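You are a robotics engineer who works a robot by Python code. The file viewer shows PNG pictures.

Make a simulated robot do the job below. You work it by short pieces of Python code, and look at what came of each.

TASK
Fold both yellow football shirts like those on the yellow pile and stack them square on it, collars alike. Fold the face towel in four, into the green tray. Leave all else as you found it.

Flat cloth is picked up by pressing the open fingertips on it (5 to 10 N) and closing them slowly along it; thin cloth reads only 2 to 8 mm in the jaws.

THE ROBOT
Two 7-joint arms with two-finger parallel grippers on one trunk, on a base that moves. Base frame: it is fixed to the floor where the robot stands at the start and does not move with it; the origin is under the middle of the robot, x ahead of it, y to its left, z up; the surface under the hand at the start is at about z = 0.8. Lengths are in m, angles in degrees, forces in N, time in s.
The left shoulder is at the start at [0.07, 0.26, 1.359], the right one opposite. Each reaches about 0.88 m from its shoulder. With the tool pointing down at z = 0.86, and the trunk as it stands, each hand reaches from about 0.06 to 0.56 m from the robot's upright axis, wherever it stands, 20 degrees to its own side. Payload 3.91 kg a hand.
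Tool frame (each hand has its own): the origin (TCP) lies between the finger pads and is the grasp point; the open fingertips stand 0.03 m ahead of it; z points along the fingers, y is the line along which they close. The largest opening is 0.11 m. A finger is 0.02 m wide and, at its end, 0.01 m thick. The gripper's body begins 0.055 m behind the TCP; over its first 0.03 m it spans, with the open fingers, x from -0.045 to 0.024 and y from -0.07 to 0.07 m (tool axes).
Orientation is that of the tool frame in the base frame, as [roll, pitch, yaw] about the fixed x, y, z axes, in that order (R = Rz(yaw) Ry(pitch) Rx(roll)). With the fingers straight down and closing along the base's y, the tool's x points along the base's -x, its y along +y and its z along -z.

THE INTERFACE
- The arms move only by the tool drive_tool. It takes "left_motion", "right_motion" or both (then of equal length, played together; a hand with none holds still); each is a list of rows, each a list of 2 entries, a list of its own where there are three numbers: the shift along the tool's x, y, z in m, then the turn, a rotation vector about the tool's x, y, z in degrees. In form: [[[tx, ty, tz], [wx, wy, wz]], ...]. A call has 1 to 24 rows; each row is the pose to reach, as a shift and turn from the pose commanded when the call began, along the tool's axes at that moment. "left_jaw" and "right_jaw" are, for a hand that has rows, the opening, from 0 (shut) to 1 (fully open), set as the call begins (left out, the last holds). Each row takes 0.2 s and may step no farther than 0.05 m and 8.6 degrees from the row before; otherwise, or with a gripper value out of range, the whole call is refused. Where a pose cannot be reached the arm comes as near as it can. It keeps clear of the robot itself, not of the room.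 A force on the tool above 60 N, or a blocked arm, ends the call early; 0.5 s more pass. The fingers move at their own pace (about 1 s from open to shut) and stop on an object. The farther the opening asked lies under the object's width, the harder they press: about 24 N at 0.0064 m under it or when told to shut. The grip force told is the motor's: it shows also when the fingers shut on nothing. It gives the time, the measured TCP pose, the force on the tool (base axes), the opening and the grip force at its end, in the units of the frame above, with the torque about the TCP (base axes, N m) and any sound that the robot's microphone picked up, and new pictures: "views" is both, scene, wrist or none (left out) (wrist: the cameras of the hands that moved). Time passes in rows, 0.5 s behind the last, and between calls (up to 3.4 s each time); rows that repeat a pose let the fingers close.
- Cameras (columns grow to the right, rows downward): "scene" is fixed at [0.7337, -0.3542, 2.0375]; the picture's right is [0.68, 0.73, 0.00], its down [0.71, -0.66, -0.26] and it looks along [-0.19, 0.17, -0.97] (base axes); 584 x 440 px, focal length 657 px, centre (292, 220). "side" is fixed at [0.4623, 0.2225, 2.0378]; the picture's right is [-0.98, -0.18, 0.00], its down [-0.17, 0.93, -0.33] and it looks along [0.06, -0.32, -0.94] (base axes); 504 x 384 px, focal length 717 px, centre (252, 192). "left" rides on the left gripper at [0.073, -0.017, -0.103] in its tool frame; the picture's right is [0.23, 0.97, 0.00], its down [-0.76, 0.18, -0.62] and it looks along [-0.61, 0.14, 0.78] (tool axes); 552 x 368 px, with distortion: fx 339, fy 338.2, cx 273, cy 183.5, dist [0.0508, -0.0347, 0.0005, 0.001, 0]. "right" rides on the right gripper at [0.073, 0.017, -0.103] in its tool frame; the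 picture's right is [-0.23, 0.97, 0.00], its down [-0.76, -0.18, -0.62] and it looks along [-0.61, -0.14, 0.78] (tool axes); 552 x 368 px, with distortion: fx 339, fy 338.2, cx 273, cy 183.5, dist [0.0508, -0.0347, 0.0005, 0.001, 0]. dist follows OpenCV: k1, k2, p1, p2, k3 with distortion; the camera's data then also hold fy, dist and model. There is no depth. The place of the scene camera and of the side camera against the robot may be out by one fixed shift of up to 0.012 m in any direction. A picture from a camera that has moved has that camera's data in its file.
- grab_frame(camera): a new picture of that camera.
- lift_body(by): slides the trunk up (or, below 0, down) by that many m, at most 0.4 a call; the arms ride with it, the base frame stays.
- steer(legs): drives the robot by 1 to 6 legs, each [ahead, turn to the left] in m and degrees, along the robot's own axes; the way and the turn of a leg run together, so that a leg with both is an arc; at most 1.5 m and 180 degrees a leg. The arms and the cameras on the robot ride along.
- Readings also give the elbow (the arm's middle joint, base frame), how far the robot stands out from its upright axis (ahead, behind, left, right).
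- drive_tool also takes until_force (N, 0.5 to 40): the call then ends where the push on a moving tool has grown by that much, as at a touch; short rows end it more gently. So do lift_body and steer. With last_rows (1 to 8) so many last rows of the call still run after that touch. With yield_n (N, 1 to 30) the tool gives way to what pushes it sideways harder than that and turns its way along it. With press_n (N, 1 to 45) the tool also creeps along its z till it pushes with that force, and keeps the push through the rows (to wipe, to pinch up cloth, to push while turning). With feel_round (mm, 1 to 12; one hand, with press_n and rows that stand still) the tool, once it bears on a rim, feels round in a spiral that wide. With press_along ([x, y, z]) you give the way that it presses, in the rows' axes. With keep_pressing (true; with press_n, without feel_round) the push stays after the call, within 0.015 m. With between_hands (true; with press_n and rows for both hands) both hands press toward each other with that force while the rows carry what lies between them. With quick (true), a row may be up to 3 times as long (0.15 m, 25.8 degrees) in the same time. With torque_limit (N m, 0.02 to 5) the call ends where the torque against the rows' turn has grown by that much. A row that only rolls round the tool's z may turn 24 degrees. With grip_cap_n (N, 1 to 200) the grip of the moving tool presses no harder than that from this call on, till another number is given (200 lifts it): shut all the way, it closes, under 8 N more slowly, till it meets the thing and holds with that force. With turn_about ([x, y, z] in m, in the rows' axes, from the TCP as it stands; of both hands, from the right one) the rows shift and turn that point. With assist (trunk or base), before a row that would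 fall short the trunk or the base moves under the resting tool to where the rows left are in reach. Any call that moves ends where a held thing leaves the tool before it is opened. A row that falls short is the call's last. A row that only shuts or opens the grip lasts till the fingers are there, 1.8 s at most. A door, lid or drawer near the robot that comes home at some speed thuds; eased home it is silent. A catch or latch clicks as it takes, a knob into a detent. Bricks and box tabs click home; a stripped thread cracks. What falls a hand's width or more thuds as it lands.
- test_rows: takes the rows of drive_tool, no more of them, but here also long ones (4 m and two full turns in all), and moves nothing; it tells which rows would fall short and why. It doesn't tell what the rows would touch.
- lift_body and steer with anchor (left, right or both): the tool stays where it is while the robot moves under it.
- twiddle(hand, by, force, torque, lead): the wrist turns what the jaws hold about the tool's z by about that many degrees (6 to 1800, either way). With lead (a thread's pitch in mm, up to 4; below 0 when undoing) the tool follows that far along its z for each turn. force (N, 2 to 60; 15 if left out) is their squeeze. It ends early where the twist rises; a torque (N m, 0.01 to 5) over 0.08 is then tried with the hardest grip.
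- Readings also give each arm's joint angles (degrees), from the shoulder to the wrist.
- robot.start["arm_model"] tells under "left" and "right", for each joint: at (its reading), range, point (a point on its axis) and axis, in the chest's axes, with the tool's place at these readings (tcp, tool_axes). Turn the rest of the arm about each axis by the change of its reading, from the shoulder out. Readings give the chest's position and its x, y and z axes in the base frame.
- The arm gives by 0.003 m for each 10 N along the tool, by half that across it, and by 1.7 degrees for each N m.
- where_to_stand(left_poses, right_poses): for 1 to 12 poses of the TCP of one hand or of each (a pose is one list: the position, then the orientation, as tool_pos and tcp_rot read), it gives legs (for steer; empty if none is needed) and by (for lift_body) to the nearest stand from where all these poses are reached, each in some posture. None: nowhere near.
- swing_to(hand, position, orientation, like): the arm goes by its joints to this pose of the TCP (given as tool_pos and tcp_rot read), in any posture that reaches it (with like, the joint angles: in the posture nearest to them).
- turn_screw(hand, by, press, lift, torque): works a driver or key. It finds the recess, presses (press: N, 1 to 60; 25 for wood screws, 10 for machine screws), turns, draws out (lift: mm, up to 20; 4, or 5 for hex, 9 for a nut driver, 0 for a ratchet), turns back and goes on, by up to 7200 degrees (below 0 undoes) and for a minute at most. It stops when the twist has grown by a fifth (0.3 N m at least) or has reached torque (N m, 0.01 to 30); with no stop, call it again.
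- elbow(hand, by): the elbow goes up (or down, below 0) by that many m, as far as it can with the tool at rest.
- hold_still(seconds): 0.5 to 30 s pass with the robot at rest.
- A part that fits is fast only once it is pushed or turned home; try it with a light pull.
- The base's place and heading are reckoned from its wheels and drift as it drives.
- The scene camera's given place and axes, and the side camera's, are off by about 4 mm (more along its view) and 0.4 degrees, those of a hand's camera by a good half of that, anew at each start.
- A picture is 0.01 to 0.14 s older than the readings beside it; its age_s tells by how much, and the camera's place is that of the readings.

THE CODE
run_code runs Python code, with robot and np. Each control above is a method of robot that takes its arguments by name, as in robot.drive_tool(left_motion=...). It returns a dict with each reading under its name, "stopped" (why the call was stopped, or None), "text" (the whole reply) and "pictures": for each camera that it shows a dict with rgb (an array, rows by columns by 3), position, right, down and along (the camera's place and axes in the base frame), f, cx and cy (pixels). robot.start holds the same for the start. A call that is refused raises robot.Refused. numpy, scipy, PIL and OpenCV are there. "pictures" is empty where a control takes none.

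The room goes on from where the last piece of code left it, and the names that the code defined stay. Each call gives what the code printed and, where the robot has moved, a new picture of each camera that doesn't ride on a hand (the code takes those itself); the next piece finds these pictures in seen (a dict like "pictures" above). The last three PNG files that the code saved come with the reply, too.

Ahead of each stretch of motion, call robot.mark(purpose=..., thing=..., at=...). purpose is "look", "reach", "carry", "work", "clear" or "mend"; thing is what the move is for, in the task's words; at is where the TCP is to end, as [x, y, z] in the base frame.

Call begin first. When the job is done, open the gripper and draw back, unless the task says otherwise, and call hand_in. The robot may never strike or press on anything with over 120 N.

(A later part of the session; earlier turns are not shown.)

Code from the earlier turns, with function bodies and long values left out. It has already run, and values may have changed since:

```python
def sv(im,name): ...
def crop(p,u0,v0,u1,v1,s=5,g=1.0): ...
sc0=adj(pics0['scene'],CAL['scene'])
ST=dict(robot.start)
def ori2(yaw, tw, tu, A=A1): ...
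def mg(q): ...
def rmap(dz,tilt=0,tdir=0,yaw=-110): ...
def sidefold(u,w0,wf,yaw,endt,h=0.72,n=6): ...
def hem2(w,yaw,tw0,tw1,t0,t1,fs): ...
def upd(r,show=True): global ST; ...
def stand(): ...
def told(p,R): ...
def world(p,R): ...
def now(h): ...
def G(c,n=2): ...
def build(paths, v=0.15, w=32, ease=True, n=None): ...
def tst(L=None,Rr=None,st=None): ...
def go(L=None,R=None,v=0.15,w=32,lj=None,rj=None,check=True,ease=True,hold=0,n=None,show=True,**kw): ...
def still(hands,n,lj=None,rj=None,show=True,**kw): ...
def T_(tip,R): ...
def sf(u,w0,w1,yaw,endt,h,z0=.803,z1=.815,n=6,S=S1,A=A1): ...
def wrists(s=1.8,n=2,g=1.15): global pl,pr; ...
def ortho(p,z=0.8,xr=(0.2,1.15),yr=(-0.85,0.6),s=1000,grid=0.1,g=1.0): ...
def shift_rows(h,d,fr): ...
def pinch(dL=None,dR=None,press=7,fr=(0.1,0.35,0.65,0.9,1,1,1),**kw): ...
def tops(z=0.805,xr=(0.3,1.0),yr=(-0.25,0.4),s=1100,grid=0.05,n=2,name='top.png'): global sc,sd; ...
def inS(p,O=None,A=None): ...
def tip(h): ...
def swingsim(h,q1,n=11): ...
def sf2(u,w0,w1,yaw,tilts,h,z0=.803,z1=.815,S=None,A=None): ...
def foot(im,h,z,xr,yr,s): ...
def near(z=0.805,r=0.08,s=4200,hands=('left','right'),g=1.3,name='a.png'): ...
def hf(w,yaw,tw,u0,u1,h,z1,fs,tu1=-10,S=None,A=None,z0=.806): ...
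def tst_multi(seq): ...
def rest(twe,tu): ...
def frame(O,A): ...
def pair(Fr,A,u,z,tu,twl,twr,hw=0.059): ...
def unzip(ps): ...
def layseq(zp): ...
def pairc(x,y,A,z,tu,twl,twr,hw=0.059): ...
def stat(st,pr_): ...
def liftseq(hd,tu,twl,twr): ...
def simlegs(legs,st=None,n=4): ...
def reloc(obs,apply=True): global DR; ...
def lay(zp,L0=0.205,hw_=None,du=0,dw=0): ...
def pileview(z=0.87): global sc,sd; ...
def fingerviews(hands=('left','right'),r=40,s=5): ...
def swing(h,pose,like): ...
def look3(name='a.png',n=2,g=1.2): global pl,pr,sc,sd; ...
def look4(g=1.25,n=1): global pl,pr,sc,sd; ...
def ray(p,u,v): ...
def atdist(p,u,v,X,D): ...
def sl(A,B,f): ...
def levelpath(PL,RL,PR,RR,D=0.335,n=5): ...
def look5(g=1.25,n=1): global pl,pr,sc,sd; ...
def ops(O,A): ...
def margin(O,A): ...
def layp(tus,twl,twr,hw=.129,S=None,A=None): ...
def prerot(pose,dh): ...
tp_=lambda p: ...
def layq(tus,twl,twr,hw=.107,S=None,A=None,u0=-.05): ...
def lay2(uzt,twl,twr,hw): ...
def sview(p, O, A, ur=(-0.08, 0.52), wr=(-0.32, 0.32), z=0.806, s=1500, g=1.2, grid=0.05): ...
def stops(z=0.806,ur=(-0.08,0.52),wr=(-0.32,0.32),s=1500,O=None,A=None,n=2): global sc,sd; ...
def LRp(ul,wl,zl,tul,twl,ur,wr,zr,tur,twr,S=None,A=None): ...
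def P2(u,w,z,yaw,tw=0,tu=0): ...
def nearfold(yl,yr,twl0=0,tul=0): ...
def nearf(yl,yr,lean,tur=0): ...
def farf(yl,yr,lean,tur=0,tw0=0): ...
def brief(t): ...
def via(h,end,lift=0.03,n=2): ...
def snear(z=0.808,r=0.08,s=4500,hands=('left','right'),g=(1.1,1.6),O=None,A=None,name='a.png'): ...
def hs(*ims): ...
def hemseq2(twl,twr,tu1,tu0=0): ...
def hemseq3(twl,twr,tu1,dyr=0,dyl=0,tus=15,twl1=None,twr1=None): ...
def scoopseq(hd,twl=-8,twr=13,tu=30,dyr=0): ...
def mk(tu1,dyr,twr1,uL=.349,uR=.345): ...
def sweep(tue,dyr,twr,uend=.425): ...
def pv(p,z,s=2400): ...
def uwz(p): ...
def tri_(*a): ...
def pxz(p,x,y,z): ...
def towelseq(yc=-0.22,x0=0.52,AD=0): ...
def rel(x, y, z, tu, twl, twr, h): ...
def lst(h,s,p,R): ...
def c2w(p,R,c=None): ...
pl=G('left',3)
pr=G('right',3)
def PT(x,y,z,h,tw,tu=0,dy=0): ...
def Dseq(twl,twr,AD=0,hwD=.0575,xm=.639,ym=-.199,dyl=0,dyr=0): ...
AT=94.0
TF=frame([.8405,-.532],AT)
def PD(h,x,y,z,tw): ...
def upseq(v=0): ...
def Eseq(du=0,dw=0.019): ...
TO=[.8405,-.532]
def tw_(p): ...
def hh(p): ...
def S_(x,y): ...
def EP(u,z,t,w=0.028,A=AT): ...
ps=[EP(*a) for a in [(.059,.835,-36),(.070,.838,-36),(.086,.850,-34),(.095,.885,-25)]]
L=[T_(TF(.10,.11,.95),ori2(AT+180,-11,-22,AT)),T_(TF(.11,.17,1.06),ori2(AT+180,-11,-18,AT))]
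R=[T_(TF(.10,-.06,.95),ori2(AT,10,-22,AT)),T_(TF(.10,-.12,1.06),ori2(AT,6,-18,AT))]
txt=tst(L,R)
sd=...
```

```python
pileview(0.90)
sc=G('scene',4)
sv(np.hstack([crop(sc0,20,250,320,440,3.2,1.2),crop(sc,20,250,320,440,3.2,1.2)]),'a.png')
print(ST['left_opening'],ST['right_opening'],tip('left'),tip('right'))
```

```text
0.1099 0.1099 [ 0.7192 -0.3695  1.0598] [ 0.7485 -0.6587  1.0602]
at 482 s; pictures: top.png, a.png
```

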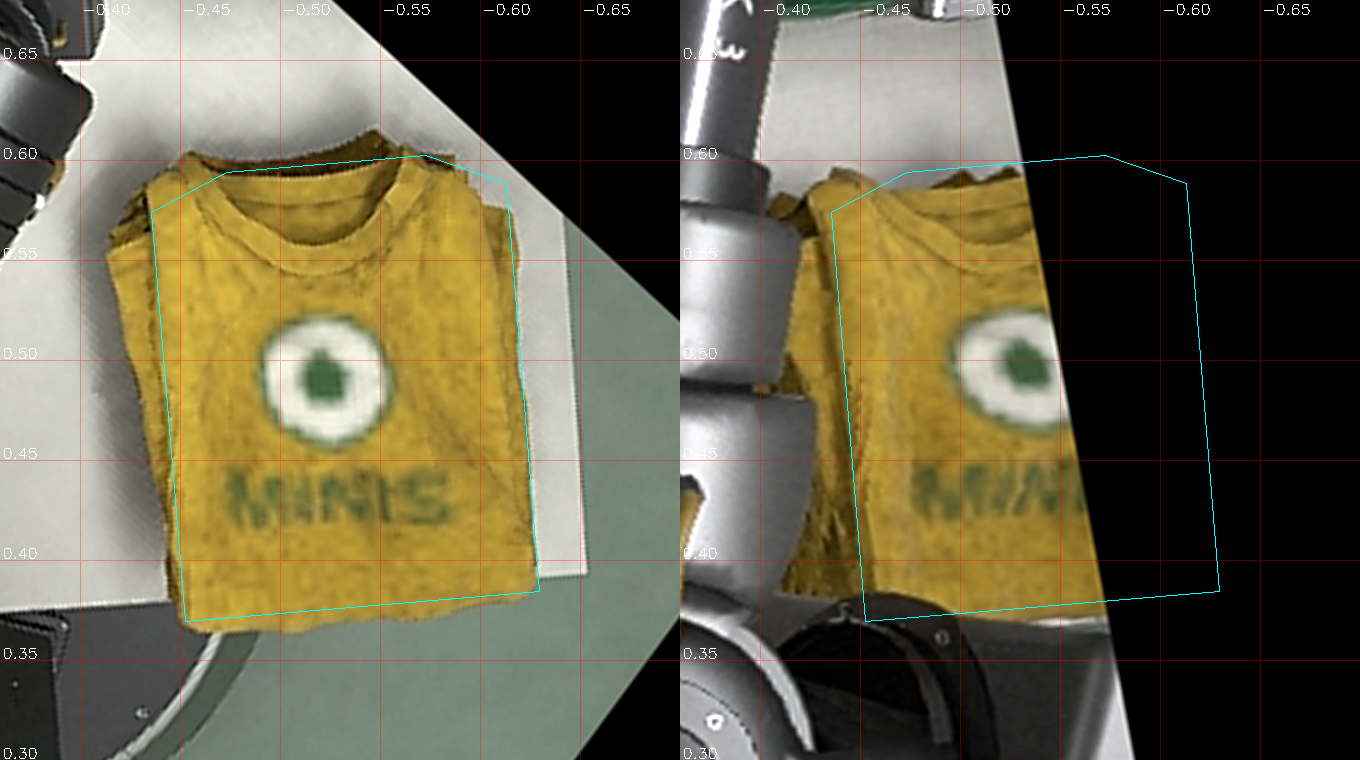

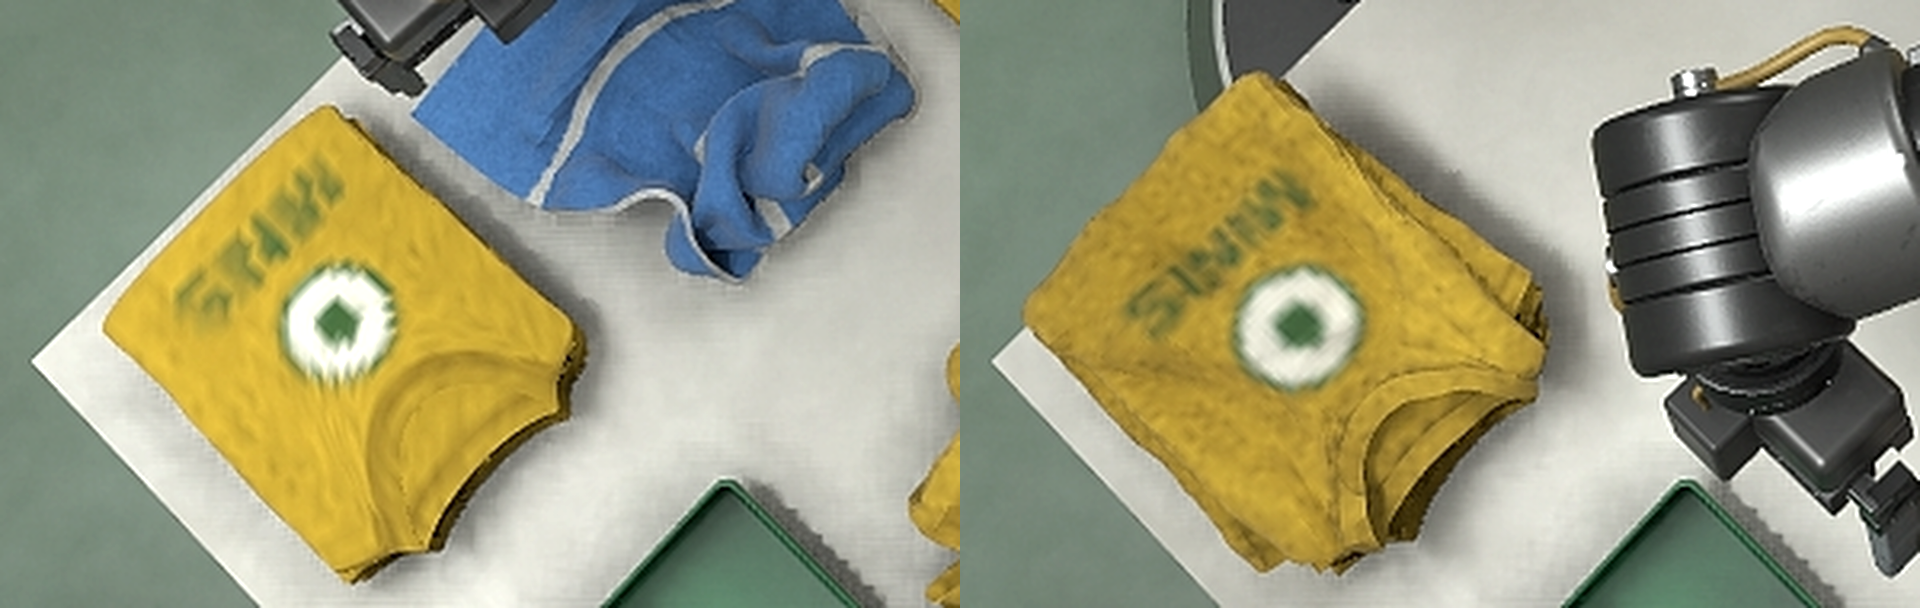

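Request:
hand_in()

```text
Handed in.
```

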